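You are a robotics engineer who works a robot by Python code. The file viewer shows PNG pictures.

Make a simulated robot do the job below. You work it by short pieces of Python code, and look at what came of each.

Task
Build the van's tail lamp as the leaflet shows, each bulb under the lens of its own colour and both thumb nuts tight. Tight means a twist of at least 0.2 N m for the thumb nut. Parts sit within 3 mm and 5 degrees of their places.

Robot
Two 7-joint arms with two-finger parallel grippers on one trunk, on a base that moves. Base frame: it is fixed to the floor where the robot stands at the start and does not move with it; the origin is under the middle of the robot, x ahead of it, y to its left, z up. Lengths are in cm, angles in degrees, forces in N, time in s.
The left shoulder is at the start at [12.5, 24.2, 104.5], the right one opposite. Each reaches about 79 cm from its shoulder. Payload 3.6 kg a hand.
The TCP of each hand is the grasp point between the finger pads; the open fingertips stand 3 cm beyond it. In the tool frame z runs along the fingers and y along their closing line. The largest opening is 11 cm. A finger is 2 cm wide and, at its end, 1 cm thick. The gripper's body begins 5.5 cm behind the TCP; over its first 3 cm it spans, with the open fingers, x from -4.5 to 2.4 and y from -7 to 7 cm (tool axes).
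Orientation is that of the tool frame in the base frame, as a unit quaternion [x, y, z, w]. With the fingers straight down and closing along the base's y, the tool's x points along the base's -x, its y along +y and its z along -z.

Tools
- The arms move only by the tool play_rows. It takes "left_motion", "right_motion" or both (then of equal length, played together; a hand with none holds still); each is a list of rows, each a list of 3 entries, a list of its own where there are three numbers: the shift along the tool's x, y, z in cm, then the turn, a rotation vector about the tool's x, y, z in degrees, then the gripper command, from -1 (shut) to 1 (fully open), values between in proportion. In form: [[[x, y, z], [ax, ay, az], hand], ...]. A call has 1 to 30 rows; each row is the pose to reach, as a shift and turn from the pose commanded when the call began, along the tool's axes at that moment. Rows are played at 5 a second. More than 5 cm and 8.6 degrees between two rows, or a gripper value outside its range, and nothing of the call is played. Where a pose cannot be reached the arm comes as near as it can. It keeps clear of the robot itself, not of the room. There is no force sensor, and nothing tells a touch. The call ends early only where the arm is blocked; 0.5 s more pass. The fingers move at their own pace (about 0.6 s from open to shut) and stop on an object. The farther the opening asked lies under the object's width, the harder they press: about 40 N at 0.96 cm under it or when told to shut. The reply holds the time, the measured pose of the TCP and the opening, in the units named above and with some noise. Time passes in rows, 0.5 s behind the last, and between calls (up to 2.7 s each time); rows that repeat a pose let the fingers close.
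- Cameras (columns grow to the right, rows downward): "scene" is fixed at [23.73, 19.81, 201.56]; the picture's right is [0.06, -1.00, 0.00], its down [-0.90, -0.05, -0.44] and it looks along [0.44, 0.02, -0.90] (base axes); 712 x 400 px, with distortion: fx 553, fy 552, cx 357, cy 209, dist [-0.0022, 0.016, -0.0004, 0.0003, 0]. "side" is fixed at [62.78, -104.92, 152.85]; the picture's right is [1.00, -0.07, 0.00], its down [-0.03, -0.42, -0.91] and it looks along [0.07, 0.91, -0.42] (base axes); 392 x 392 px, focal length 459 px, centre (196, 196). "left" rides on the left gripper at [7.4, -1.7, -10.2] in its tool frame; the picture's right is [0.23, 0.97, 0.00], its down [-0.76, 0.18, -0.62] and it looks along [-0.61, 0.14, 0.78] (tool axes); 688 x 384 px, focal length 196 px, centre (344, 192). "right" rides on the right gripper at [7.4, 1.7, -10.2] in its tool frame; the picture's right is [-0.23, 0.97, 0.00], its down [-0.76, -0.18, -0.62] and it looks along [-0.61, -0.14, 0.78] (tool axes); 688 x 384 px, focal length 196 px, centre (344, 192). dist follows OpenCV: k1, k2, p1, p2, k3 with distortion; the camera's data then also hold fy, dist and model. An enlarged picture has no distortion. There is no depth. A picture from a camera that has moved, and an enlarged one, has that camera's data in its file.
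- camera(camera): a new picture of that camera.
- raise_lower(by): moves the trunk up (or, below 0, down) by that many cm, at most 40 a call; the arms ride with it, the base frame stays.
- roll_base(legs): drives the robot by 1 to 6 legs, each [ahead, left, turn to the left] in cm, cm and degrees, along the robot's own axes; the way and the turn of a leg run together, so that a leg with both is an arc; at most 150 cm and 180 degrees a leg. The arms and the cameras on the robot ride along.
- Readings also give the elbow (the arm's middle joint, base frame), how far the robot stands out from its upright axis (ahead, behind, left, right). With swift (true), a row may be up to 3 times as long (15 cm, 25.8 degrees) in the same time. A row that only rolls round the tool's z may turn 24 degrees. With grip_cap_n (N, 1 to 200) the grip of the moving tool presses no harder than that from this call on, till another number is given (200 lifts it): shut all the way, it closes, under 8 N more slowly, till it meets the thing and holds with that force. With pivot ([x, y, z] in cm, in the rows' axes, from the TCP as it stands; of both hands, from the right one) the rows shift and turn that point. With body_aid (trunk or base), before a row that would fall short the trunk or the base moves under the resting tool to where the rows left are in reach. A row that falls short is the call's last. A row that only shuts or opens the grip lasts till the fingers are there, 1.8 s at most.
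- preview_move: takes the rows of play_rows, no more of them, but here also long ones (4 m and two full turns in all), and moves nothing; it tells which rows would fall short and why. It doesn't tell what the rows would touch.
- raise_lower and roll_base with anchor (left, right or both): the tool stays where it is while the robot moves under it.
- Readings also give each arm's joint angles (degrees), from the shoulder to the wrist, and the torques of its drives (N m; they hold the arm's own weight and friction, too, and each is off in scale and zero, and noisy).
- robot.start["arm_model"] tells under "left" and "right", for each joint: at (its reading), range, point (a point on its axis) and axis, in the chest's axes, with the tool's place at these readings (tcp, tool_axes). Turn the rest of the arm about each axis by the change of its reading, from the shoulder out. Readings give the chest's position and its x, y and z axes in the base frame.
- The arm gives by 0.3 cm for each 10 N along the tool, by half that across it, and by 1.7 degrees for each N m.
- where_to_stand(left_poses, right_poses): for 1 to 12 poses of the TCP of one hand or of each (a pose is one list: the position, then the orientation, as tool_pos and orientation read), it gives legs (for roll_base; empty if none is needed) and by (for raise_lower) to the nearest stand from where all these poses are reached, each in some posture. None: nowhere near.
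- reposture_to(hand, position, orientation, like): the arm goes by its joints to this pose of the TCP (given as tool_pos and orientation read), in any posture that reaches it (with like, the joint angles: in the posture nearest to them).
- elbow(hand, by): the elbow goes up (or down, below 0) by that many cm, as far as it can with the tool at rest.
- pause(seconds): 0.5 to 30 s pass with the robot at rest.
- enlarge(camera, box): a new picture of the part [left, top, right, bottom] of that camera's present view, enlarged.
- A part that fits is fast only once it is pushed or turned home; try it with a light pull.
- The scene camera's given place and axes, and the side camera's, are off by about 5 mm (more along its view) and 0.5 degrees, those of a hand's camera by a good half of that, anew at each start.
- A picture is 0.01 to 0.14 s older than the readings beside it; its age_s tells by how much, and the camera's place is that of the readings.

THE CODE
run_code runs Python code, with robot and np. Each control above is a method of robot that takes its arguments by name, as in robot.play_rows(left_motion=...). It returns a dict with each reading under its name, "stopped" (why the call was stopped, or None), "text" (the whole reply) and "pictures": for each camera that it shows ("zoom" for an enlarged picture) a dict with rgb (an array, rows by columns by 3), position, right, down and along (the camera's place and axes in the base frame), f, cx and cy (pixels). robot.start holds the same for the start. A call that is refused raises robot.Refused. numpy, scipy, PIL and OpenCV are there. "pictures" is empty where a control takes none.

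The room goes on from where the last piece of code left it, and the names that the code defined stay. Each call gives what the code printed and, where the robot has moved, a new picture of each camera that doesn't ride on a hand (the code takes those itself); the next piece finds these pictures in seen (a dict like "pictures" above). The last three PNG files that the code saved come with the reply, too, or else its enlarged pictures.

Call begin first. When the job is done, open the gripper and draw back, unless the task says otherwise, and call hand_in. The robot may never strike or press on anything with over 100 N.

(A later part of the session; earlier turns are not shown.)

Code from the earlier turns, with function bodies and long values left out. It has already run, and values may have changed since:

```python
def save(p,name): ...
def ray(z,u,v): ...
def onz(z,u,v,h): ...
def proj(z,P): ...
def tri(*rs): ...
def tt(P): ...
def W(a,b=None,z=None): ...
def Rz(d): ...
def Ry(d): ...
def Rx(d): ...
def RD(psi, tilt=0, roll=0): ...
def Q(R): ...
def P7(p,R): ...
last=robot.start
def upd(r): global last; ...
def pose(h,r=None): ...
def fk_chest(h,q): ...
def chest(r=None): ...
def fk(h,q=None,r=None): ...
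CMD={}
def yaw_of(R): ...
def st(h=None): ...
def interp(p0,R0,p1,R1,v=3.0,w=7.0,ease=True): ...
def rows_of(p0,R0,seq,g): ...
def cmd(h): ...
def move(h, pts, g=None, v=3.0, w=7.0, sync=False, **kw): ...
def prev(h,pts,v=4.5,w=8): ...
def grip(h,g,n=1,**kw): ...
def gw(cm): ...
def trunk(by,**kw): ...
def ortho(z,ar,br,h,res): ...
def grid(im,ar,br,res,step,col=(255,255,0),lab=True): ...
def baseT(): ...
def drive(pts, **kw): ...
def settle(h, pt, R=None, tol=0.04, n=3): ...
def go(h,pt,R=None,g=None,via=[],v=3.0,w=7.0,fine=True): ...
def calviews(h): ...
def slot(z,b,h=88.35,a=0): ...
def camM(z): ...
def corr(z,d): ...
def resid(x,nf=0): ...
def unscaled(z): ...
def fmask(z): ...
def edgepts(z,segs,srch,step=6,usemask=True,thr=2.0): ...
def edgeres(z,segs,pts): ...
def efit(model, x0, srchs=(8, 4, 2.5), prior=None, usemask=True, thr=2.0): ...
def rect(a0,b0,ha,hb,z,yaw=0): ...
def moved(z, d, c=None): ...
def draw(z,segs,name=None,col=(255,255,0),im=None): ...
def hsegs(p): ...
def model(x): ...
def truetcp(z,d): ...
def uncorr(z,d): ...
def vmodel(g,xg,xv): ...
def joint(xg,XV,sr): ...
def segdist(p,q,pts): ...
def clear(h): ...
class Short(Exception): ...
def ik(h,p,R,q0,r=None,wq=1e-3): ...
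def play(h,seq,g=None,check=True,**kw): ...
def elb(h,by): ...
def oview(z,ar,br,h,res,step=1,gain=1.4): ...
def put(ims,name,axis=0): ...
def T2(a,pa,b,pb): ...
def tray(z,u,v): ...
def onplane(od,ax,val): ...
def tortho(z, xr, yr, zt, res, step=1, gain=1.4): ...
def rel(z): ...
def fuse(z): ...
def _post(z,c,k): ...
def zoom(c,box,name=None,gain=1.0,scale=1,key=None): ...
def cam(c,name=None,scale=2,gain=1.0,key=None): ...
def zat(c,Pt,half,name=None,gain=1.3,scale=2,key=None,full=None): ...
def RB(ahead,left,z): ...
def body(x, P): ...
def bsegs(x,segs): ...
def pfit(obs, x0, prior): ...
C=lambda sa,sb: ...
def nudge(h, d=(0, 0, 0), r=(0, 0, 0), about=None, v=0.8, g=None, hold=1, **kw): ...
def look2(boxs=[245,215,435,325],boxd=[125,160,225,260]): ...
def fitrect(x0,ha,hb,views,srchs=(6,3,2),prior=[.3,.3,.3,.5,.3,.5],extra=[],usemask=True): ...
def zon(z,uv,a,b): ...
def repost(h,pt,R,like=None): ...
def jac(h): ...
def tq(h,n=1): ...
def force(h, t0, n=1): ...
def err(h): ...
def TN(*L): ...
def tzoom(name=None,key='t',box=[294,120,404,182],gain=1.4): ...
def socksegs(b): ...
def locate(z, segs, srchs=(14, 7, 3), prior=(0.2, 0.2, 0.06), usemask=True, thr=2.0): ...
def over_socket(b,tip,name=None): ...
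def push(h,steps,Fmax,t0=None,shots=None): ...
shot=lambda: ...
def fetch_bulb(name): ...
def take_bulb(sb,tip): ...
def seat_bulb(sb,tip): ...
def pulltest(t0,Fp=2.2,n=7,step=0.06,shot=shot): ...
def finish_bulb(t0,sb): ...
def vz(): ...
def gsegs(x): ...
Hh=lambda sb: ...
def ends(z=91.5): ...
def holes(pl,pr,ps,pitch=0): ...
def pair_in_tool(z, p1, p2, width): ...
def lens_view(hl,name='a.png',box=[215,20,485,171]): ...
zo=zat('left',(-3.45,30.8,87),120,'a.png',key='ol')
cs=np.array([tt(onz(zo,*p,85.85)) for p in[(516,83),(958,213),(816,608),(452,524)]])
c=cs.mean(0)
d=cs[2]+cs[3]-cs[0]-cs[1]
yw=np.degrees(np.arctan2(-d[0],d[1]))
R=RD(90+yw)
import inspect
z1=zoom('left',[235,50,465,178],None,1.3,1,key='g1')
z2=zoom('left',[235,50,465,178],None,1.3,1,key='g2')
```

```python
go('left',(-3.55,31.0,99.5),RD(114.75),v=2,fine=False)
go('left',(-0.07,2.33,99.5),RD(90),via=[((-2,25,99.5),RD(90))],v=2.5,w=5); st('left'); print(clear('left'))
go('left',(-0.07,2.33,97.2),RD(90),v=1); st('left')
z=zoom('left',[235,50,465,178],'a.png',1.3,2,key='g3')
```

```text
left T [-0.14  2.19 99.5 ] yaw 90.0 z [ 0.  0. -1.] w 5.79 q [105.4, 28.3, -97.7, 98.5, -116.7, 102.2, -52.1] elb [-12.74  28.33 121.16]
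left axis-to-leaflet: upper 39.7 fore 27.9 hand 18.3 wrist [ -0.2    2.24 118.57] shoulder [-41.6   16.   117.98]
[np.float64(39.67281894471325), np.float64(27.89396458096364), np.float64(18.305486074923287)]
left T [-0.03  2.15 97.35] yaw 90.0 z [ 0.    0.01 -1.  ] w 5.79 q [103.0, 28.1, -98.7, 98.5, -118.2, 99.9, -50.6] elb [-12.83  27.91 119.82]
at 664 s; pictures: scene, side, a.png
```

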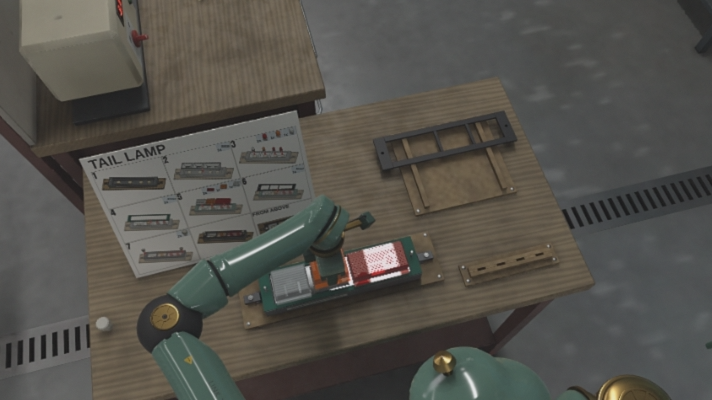

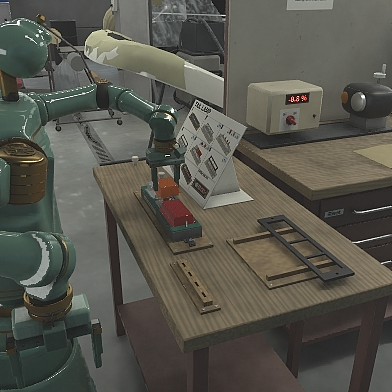

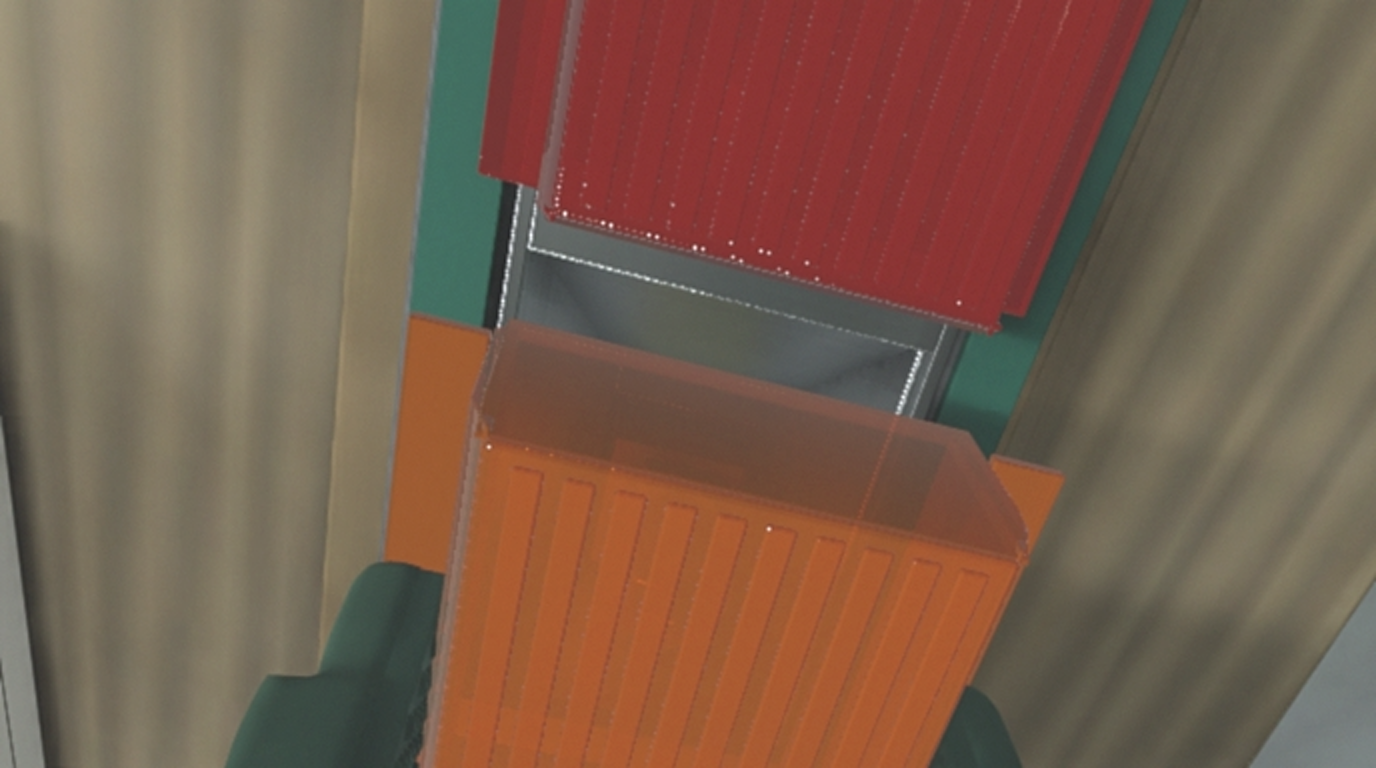

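```python
f1,f2=pair_in_tool(z,(411,318),(1063,476),7.61); print(f1,f2)
LZ=f1[2]+0.85; LX=(f1[0]+f2[0])/2-3.65; LY=(f1[1]+f2[1])/2; print(LX,LY,LZ)
print('red flange corners',tt(onz(z,480,174,89.75)),tt(onz(z,1024,318,89.75)))
print('red top corners',tt(onz(z,544,216,92.25)),tt(onz(z,1001,333,92.25)))
print('chamber corners',tt(onz(z,529,248,89.29)),tt(onz(z,922,351,89.29)))
zz,c=lens_view(3.65,box=[235,50,465,178])
```

```text
[ 3.56 -3.78  3.58] [3.6  3.83 3.58]
-0.0723921987533882 0.021640412924402996 4.43
red flange corners [ 3.64 -2.12 89.75] [-4.03 -2.16 89.75]
red top corners [ 2.63 -2.34 92.25] [-2.98 -2.39 92.25]
chamber corners [ 2.89 -1.3  89.29] [-2.94 -1.3  89.29]
skirt centre [-0.02  2.29 92.98] yaw 0.03
at 664 s; pictures: a.png
```

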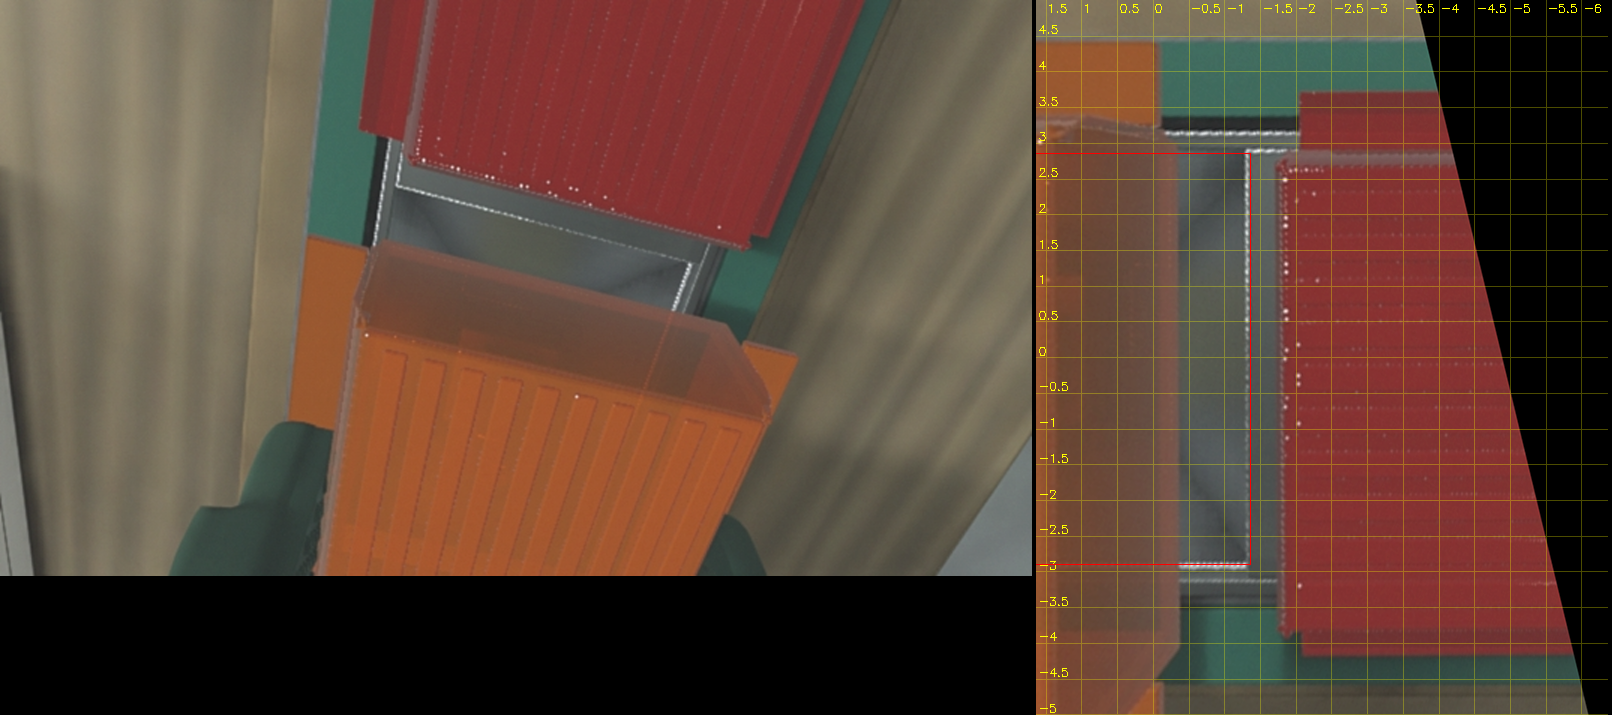

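```python
za=zoom('left',[295,55,365,105],None,1.6,1,key='r1'); zb=zoom('left',[365,80,435,130],None,1.6,1,key='r2')
zs=zat('side',(0,-5,90.5),33,None,1.6,2,key='r3')
print(za['im'].shape,zs['im'].shape)
put([za['im'],zb['im']],'a.png',1); put([zs['im']],'b.png',1)
```

```text
(384, 688, 3) (784, 784, 3)
at 664 s; pictures: a.png, b.png
```

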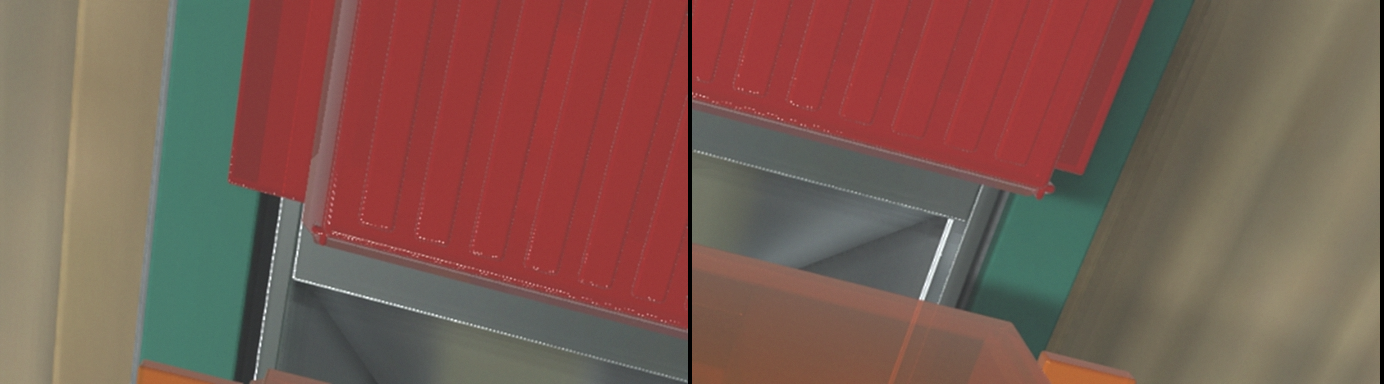

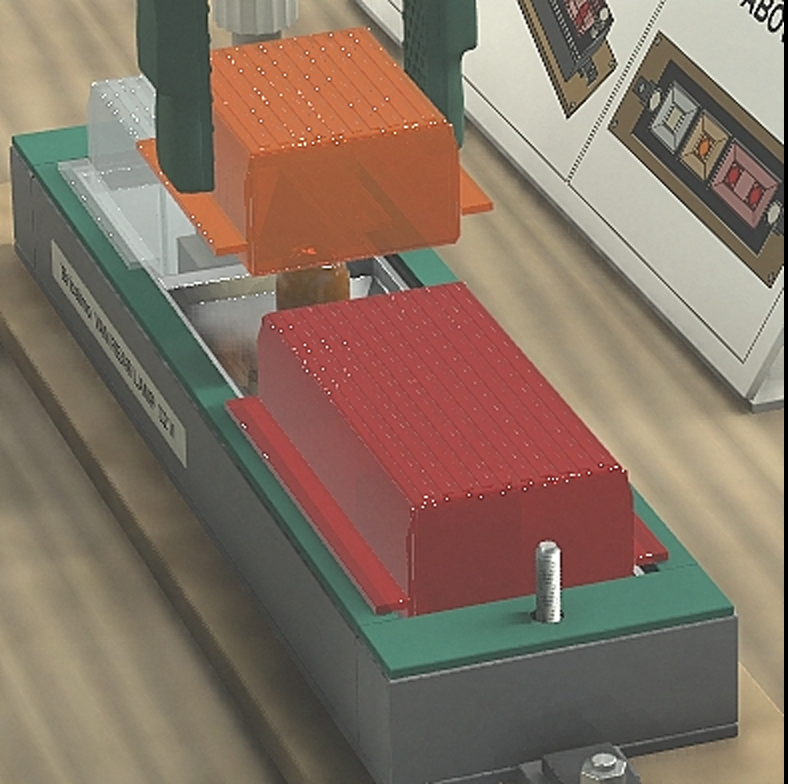

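```python
P,e=tri(ray(zb,392,173),ray(zs,226,402)); print('-a far flange',tt(P),e)
P,e=tri(ray(za,316,238),ray(zs,465,283)); print('+a far top',tt(P),e)
P,e=tri(ray(zb,352,192),ray(zs,263,315)); print('-a far top',tt(P),e)
for nm,p in (('-a near',(378,607)),('+a near',(667,552)),('-a far',(226,402))):
    print(nm,[tt(onz(zs,*p,h)) for h in (89.75,)])
for nm,p in (('gasket -a near',(389,670)),('gasket +a near',(735,610))): print(nm,tt(onz(zs,*p,89.55)))
for nm,p in (('top -a near',(414,506)),('top +a near',(627,468)),('top -a far',(263,315)),('top +a far',(465,283))): print(nm,tt(onz(zs,*p,92.25)))
print(tt(onz(za,229,183,89.75)),tt(onz(zb,392,173,89.75)))
print('chamber',tt(onz(za,294,278,89.29)),tt(onz(zb,966-692,222,89.29)))
zs2=zat('side',(-3,-5,89.7),16,None,1.8,2,key='r4'); put([zs2['im']],'a.png',1)
```

```text
-a far flange [-3.94 -2.24 89.87] [0.05, 0.05]
+a far top [ 2.64 -2.33 92.15] [0.04, 0.04]
-a far top [-2.87 -2.4  92.23] [0.01, 0.01]
-a near [array([ -3.75, -14.03,  89.75])]
+a near [array([  3.75, -13.98,  89.75])]
-a far [array([-3.84, -2.06, 89.75])]
gasket -a near [ -4.39 -16.72  89.55]
gasket +a near [  4.32 -17.01  89.55]
top -a near [ -2.74 -13.93  92.25]
top +a near [  2.72 -13.96  92.25]
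top -a far [-2.88 -2.45 92.25]
top +a far [ 2.6  -2.55 92.25]
[ 3.66 -2.13 89.75] [-4.02 -2.19 89.75]
chamber [ 2.88 -1.31 89.29] [-3.1  -1.31 89.29]
at 664 s; pictures: a.png
```

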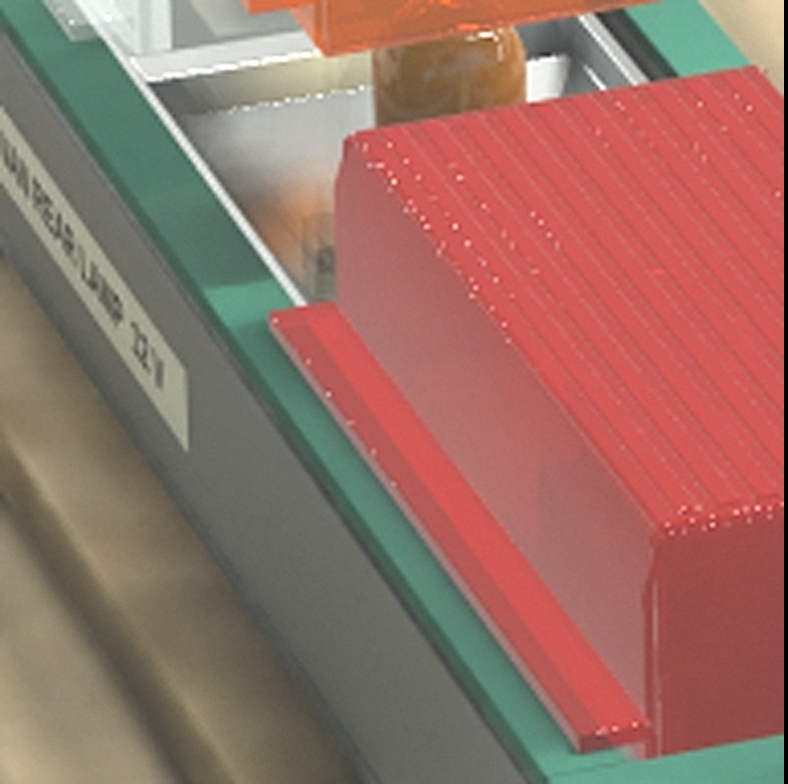

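```python
print(tt(cmd('left')[0]))
nudge('left',(-0.07,0.12,0),v=0.3)
nudge('left',(0,0,-2.0),v=0.6); st('left')
zz,c=lens_view(3.65,box=[235,50,465,178],name='b.png')
nudge('left',(0,0,-1.1),v=0.4); st('left')
zz,c=lens_view(3.65,box=[235,50,465,178])
```

```text
[-0.07  2.33 97.2 ]
left T [-0.15  2.32 95.25] yaw 90.0 z [ 0.    0.01 -1.  ] w 5.79 q [100.7, 28.1, -99.5, 98.2, -119.5, 97.8, -49.7] elb [-12.71  28.26 118.73]
skirt centre [-0.09  2.42 90.79] yaw 0.07
left T [-0.15  2.3  94.11] yaw 90.0 z [ 0.    0.01 -1.  ] w 5.79 q [99.5, 27.9, -99.9, 97.8, -120.2, 96.8, -49.1] elb [-12.85  27.93 117.91]
skirt centre [-0.1   2.4  89.69] yaw 0.01
at 667 s; pictures: scene, side, b.png, a.png
```

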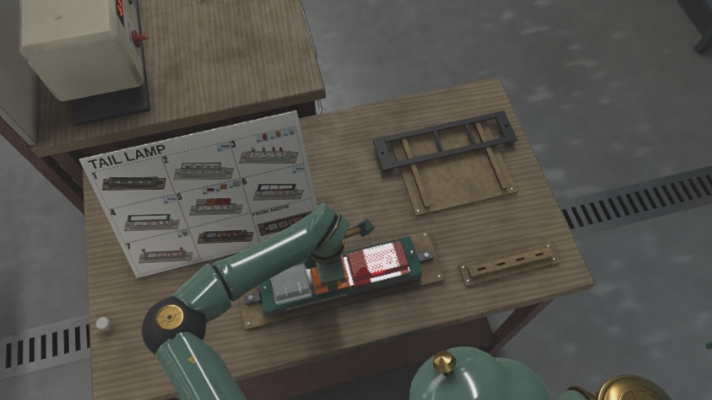

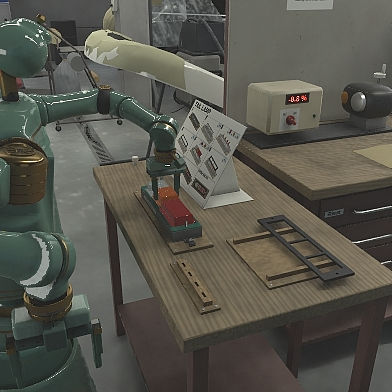

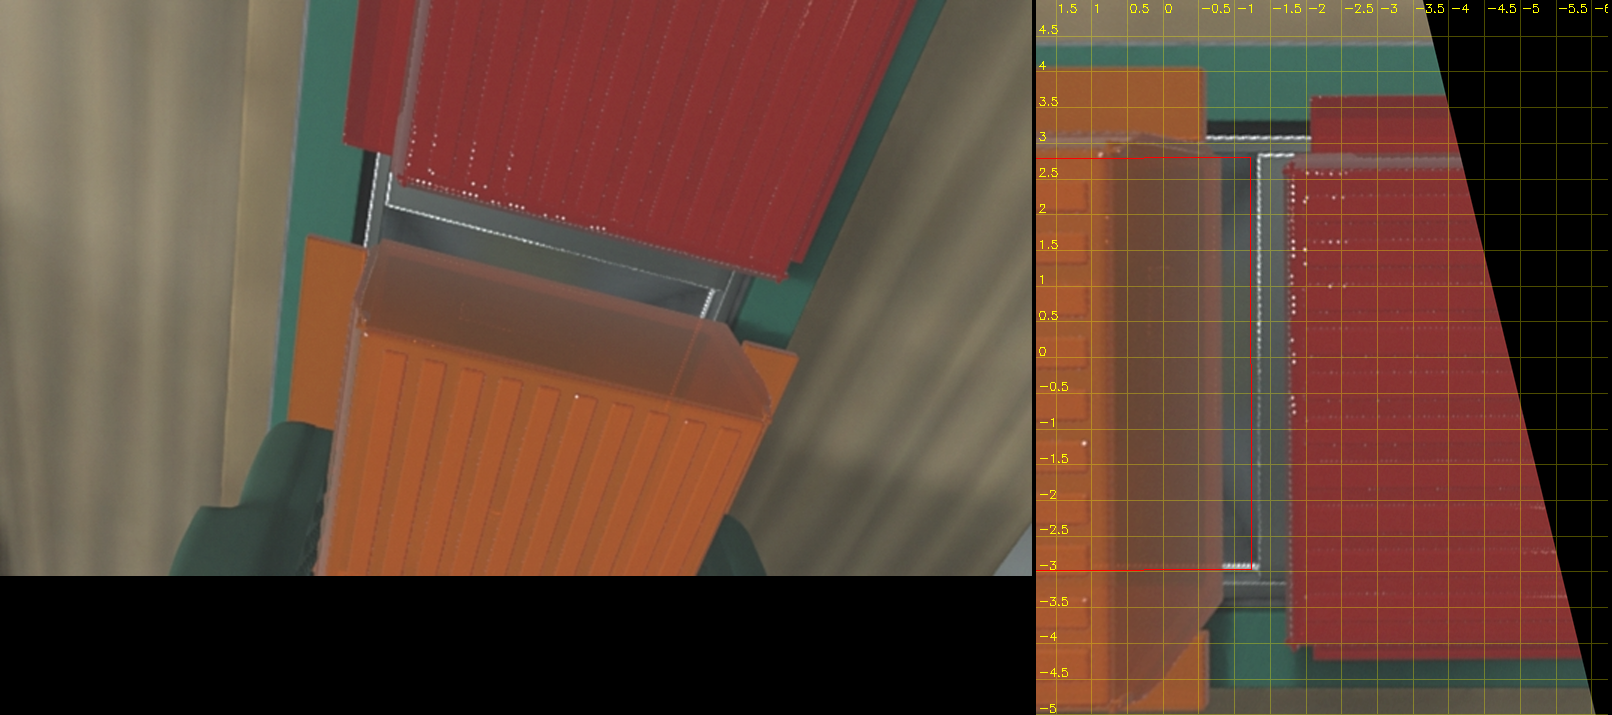

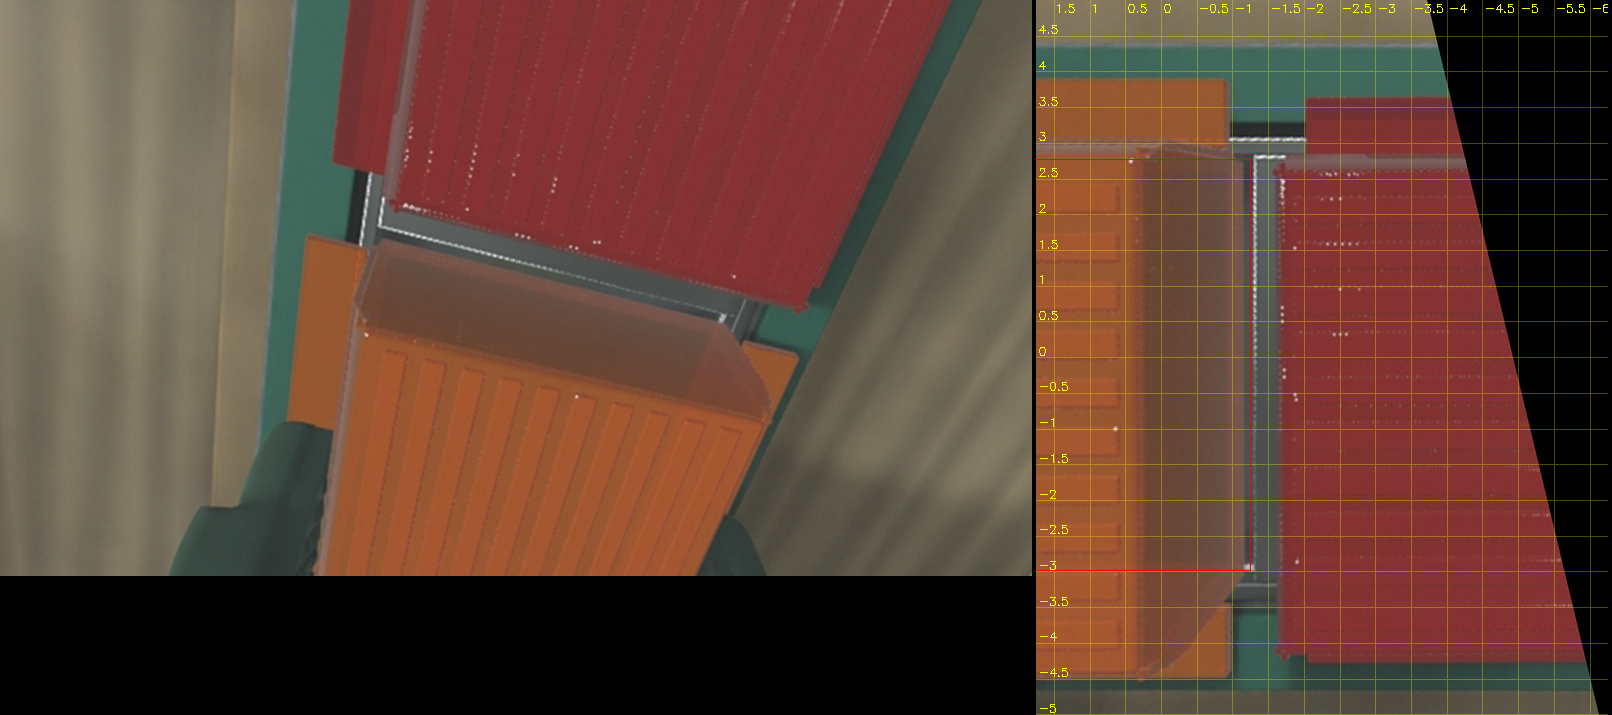

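```python
nudge('left',(-0.05,0,0),v=0.2)
t0,_=push('left',[0.2,0.2,0.15,0.15,0.15,0.15,0.15,0.15],7)
zz,c=lens_view(3.65,box=[235,50,465,178])
```

```text
cmd 93.90 at [-0.15  2.31 94.03] lag [ 0.04 -0.14  0.13] F [0.13 0.02 0.2 ] w 5.79
cmd 93.70 at [-0.08  2.27 93.86] lag [ 0.11 -0.18  0.16] F [ 0.02 -0.31 -0.14] w 5.79
cmd 93.55 at [-0.11  2.29 93.64] lag [ 0.08 -0.16  0.09] F [0.23 0.22 0.15] w 5.79
cmd 93.40 at [-0.15  2.39 93.48] lag [ 0.04 -0.06  0.08] F [-0.    0.25 -0.14] w 5.79
cmd 93.25 at [-0.31  2.3  93.27] lag [-0.12 -0.15  0.02] F [ 0.19 -0.25  0.03] w 5.79
cmd 93.10 at [-0.21  2.29 93.25] lag [-0.02 -0.16  0.15] F [ 0.8   1.97 -1.22] w 5.79
cmd 92.95 at [-0.21  2.31 93.2 ] lag [-0.02 -0.14  0.25] F [-1.45 -0.18 -3.47] w 5.79
cmd 92.80 at [-0.29  2.36 93.18] lag [-0.1  -0.09  0.38] F [-1.34 -0.59 -5.5 ] w 5.81
skirt centre [-0.2   2.41 88.74] yaw -0.12
at 676 s; pictures: scene, side, a.png
```

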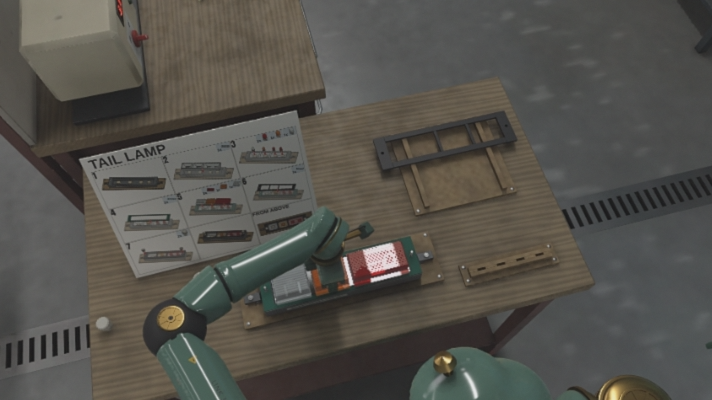

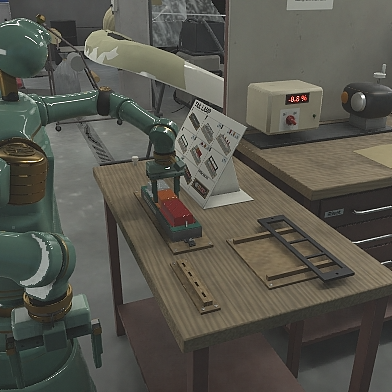

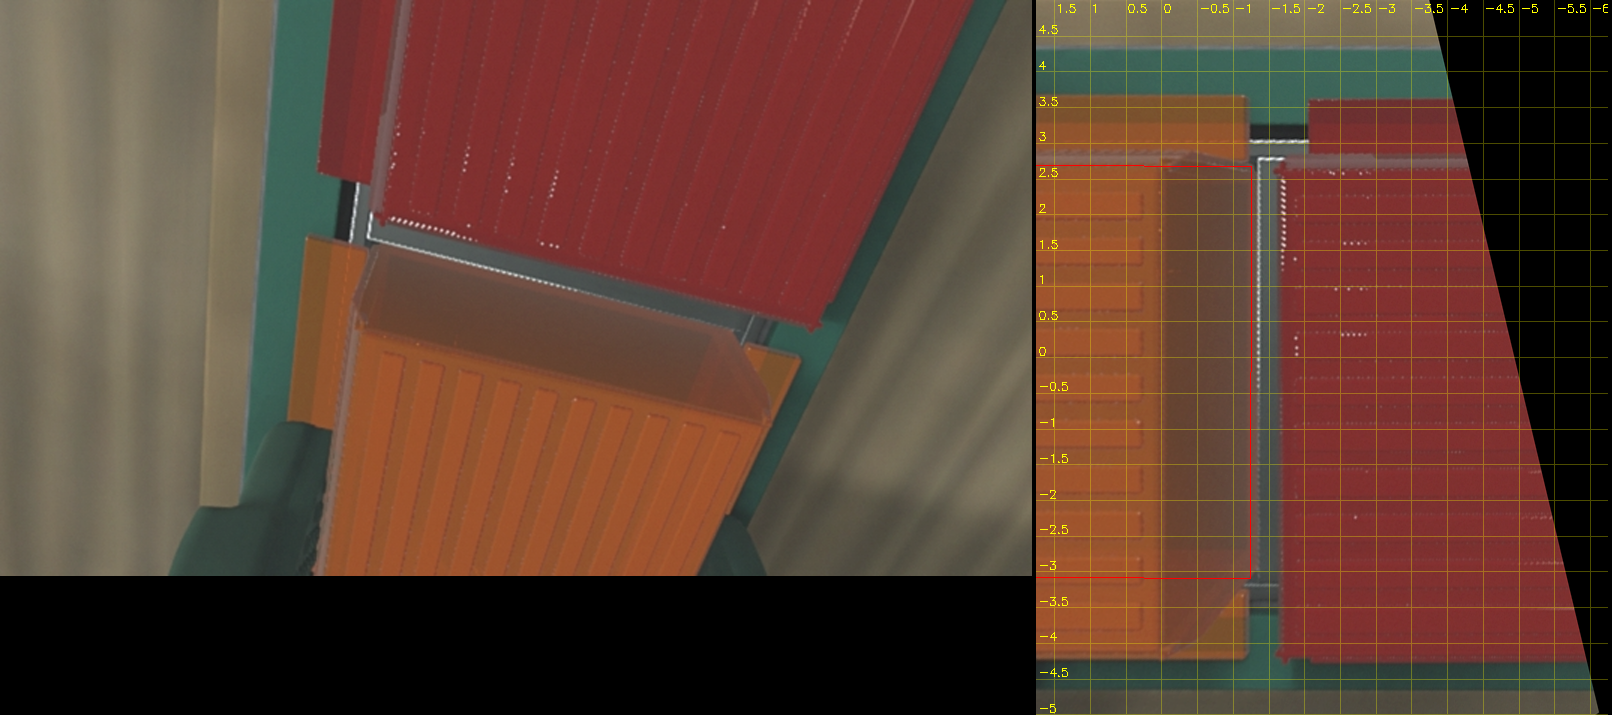

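```python
push('left',[0.15],9,t0=t0)
nudge('left',(0,0,0.45),v=0.3)
grip('left',gw(7.0),3); st('left')
nudge('left',(0,0,6),v=1.0); st('left')
z=zoom('left',[215,20,485,171],'a.png',1.3,2,key='o1')
zs=zat('side',(0,0,90.5),45,'b.png',1.6,2,key='r3')
```

```text
cmd 92.65 at [-0.28  2.36 93.18] lag [-0.09 -0.09  0.53] F [ 1.32 -1.8  -9.05] w 5.8
left T [-0.24  2.34 93.16] yaw 89.8 z [ 0.  0. -1.] w 6.98 q [98.5, 27.9, -100.2, 97.8, -120.7, 95.6, -48.7] elb [-12.68  28.05 117.57]
left T [-0.31  2.41 99.19] yaw 89.8 z [ 0.  0. -1.] w 6.98 q [105.3, 28.5, -98.3, 99.1, -116.7, 101.4, -51.4] elb [-12.92  28.38 120.89]
at 681 s; pictures: scene, side, a.png, b.png
```

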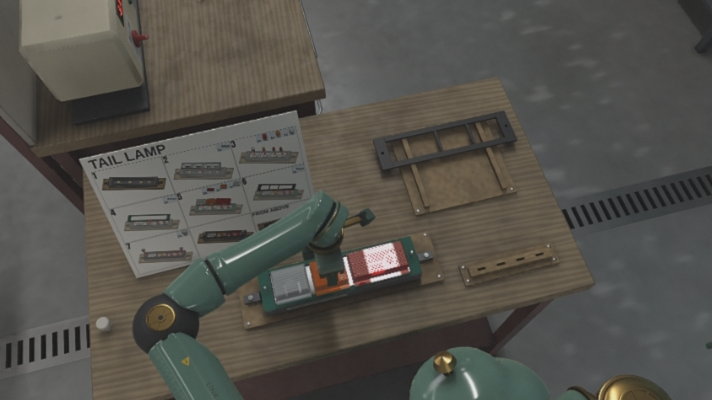

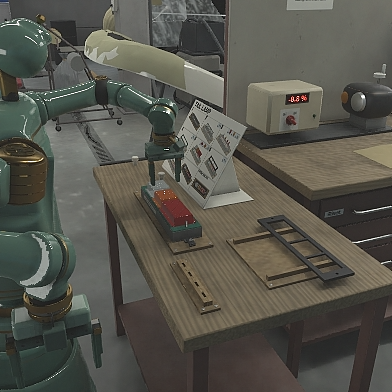

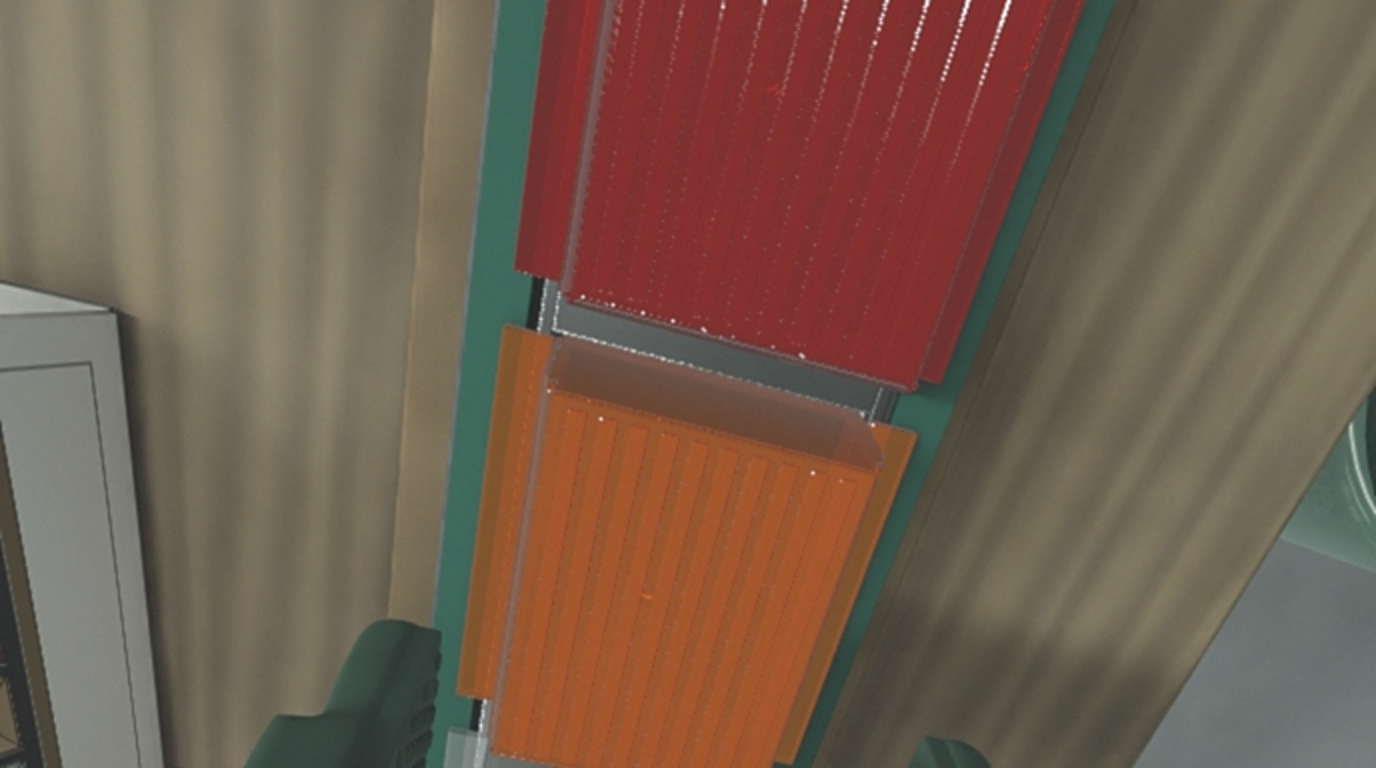

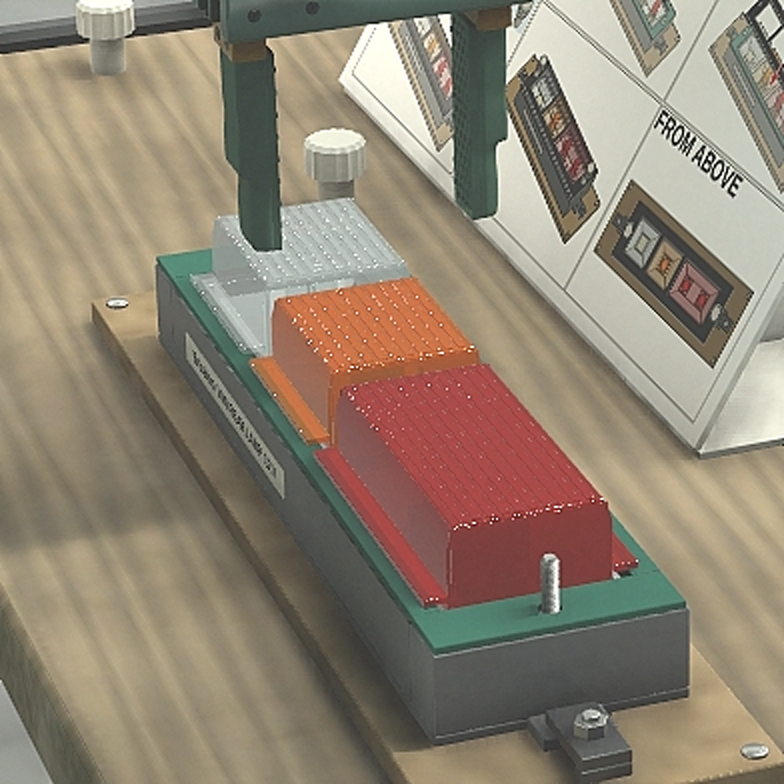

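```python
go('left',(-2,0,106),RD(90),v=2,fine=False); st('left')
print(last['text'] if 'text' in last else last.keys())
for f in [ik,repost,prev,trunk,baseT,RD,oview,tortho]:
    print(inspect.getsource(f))
zb=zat('scene',(27.3,-32.9,87.6),85,'a.png',1.6,2,key='bz')
```

```text
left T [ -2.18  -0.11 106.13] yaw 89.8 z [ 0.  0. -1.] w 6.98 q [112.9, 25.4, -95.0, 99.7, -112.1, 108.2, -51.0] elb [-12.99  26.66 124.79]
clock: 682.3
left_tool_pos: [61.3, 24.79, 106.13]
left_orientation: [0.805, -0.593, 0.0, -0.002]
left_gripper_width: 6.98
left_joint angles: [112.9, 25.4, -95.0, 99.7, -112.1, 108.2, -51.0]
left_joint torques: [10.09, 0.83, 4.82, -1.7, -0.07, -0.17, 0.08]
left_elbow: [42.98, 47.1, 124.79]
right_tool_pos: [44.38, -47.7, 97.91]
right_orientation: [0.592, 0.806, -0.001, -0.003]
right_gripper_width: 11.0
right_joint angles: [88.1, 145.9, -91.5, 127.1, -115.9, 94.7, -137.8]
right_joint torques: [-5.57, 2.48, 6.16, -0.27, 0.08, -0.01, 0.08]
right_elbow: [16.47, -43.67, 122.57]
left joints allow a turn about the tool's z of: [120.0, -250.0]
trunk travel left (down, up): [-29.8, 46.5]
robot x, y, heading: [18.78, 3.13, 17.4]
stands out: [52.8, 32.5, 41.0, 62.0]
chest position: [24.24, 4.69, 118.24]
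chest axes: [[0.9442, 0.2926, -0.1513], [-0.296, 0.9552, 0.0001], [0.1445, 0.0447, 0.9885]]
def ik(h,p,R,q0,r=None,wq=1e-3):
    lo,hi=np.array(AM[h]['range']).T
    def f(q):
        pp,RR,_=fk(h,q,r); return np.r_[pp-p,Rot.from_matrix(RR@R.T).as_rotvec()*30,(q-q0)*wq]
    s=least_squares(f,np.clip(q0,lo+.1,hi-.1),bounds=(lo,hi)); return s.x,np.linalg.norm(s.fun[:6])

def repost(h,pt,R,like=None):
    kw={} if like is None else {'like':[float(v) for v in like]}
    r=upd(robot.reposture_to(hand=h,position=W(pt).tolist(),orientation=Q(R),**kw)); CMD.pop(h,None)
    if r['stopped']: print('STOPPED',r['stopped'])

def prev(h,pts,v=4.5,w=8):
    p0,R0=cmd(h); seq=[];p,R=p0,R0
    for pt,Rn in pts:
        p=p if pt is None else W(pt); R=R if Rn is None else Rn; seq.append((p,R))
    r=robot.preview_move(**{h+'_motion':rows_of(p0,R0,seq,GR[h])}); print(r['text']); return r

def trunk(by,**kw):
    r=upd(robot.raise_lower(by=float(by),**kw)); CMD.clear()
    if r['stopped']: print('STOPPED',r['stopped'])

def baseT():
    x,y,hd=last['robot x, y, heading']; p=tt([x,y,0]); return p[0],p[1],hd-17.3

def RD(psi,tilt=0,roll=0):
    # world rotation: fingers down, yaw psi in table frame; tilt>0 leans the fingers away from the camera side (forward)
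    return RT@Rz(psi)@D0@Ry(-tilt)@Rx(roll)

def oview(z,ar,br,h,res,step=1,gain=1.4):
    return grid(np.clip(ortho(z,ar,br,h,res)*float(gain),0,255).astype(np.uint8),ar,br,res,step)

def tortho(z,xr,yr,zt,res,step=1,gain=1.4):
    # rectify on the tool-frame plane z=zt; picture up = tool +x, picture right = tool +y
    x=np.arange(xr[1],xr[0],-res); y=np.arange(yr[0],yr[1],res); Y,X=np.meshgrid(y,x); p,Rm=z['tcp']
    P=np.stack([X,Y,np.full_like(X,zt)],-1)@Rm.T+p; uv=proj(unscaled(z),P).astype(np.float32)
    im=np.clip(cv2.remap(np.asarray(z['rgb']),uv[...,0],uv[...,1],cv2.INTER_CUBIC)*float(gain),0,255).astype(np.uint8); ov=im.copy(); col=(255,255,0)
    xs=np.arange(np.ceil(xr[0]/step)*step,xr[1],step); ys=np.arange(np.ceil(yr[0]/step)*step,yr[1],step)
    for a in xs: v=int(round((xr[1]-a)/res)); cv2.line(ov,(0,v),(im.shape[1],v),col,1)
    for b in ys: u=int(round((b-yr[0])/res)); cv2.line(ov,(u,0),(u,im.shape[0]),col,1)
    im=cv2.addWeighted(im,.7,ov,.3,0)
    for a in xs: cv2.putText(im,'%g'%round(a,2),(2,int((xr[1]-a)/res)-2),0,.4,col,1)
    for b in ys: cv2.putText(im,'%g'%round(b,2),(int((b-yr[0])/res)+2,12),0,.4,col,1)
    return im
at 682 s; pictures: scene, side, a.png
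```

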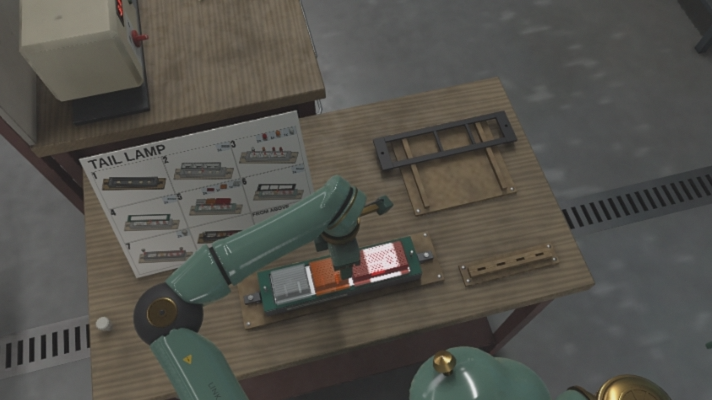

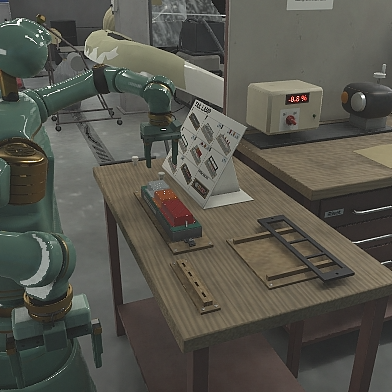

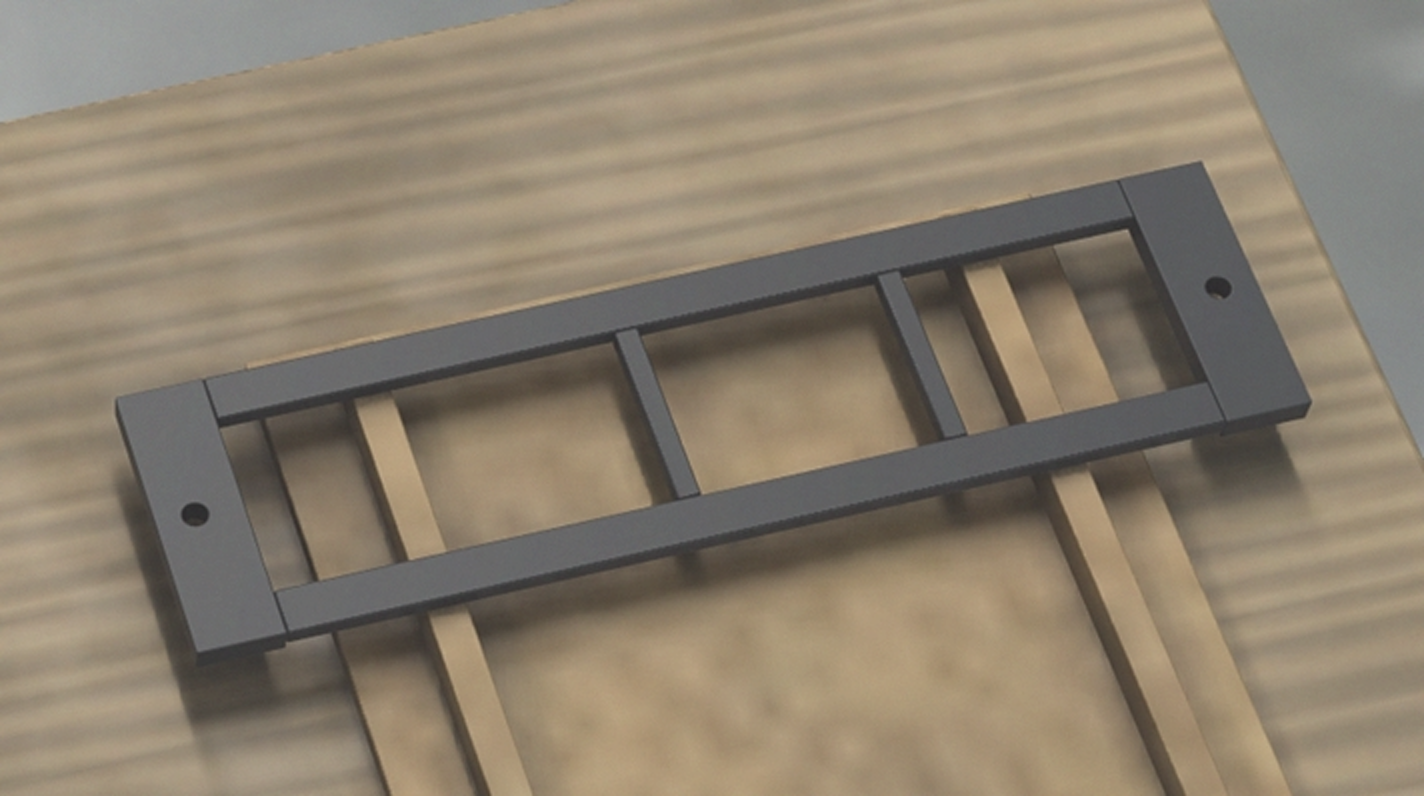

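```python
zr_=cam('right','a.png')
print(zr_['position'],zr_['along'],zr_['right'])
r=robot.where_to_stand(left_poses=[W((27.33,-32.9,90.2)).tolist()+Q(RD(270)),W((27.33,-32.9,100)).tolist()+Q(RD(270))]); print(r['text'])
r=robot.where_to_stand(left_poses=[W((27.33,-32.9,90.2)).tolist()+Q(RD(90)),W((27.33,-32.9,100)).tolist()+Q(RD(90))]); print(r['text'])
print(robot.start['text'][:3000])
```

```text
[ 43.94 -40.17 108.18] [ 0.04 -0.62 -0.78] [ 1.    0.07 -0.01]
legs: [[7.5, -7.5, 0.0], [0.0, 0.0, -60.0]]
by: -10.0
legs: [[7.5, -7.5, 0.0], [0.0, 0.0, -60.0]]
by: -10.0
clock: 0.0
left_tool_pos: [28.52, 19.92, 118.85]
left_orientation: [-0.001, 1.0, -0.002, -0.001]
left_gripper_width: 11.0
left_joint angles: [155.6, 46.1, -70.4, 115.0, -97.5, 157.1, -156.9]
left_joint torques: [4.86, -3.92, 2.25, -6.1, -0.01, 0.0, 0.01]
left_elbow: [27.46, 44.52, 122.99]
right_tool_pos: [34.35, -5.68, 114.62]
right_orientation: [0.0, 1.0, 0.0, 0.0]
right_gripper_width: 11.0
right_joint angles: [147.6, 22.0, -75.2, 106.2, -91.8, 131.2, -132.4]
right_joint torques: [9.3, 1.3, 4.64, -4.2, 0.09, 0.01, 0.08]
right_elbow: [35.04, -33.44, 124.59]
trunk travel left (down, up): [-16.4, 59.9]
robot x, y, heading: [0.17, -0.08, 0.2]
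stands out: [42.1, 27.0, 51.8, 39.5]
chest position: [10.61, 0.02, 105.04]
chest axes: [[0.9554, 0.0, -0.2954], [0.0, 1.0, -0.0001], [0.2954, 0.0001, 0.9554]]
at 682 s; pictures: scene, side, a.png
```

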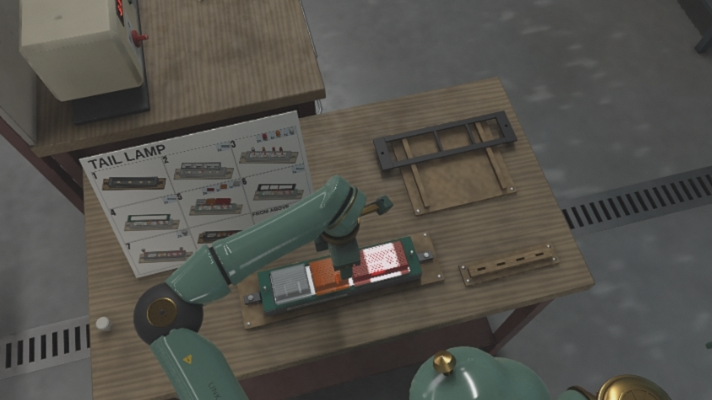

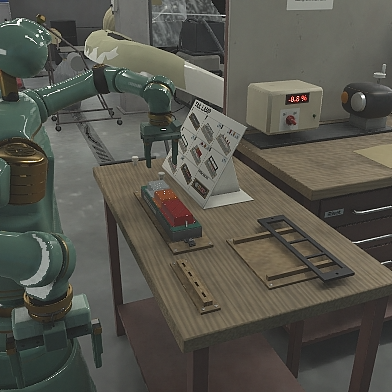

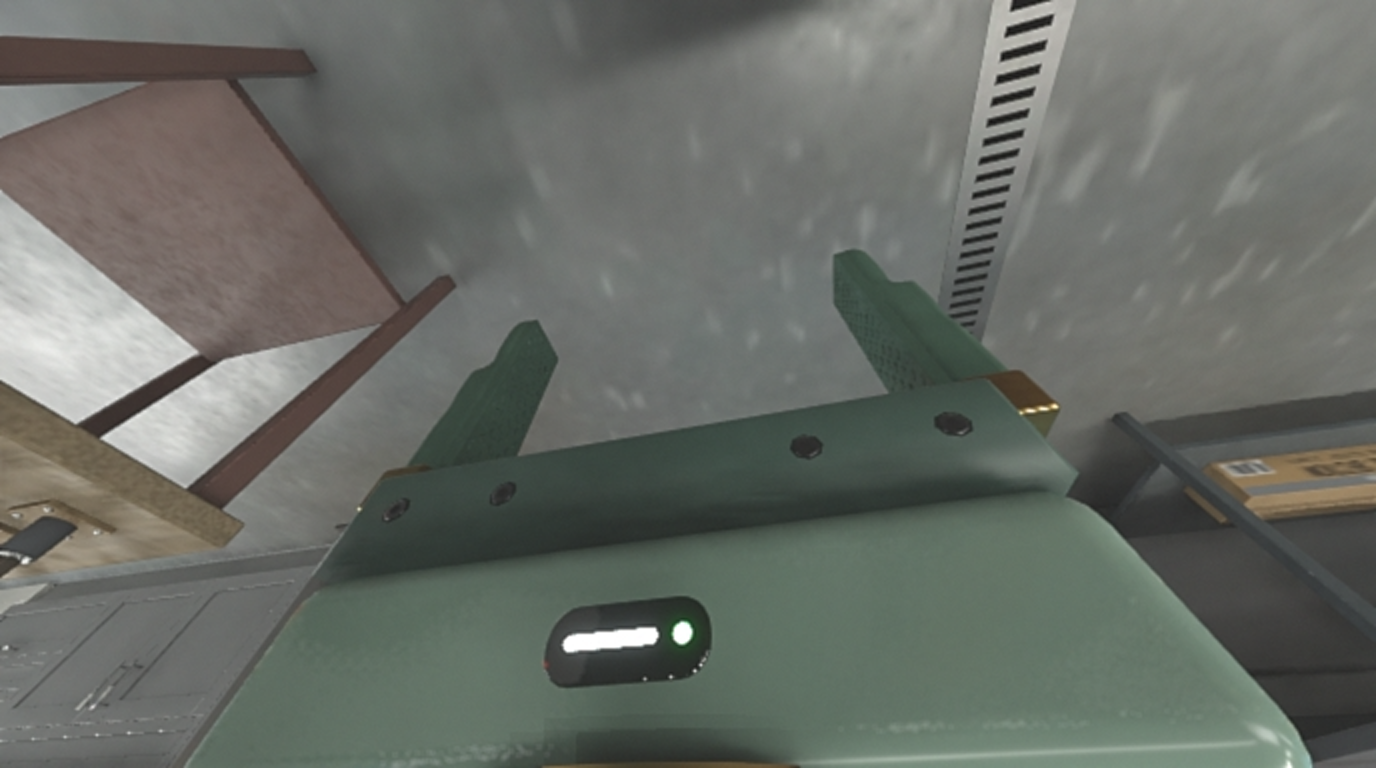

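```python
print(last['right joints allow a turn about the tool\'s z of'] if 'right joints allow a turn about the tool\'s z of' in last else [k for k in last])
pr,Rr=cmd('right'); print(tt(pr),yaw_of(Rr))
rows=[[[0,0,0],[0,0,15.0*i],1] for i in range(1,12)]
print(robot.preview_move(right_motion=rows)['text'])
rows2=[[[0,0,0],[0,0,-15.0*i],1] for i in range(1,12)]
print(robot.preview_move(right_motion=rows2)['text'])
```

```text
['stopped', 'text', 'clock', 'left_tool_pos', 'left_orientation', 'left_gripper_width', 'left_joint angles', 'left_joint torques', 'left_elbow', 'right_tool_pos', 'right_orientation', 'right_gripper_width', 'right_joint angles', 'right_joint torques', 'right_elbow', "left joints allow a turn about the tool's z of", 'trunk travel left (down, up)', 'robot x, y, heading', 'stands out', 'chest position', 'chest axes', 'pictures']
[-40.   -64.22  97.91] -89.9933777340686
every row is in reach
right hand would fall short: row 4, 5, 6, 7, 8, 9, 10, 11 (row 4: joint 2, 7 at its end (1 is at the shoulder); short by 0.2 cm and 18.0 degrees; another posture of the arm reaches the last pose; with body_aid the robot looks for a place from which the rows are in reach)
at 682 s; pictures: scene, side
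```

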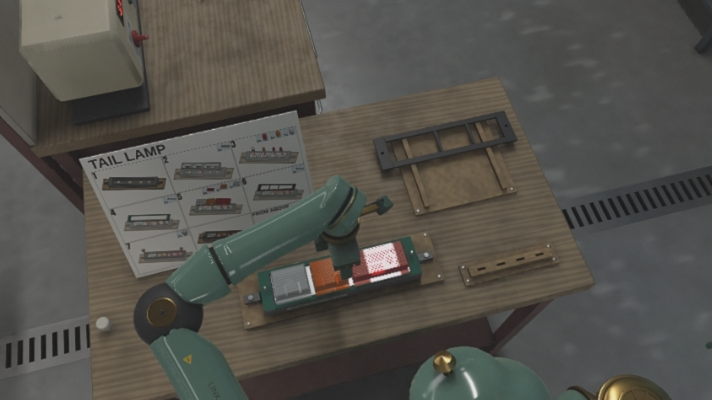

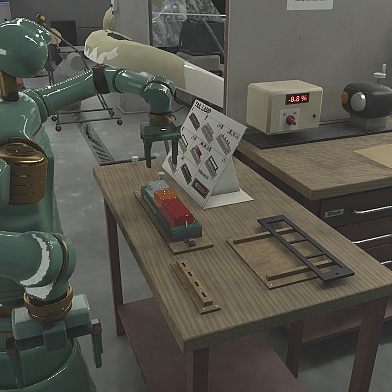

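```python
r=upd(robot.play_rows(right_motion=rows)); CMD.pop('right',None); print(r['stopped'])
zr_=cam('right','a.png')
put([oview(zr_,(-95,15),(-70,40),10,0.14,10,1.5)],'b.png',1)
```

```text
None
at 685 s; pictures: scene, side, a.png, b.png
```

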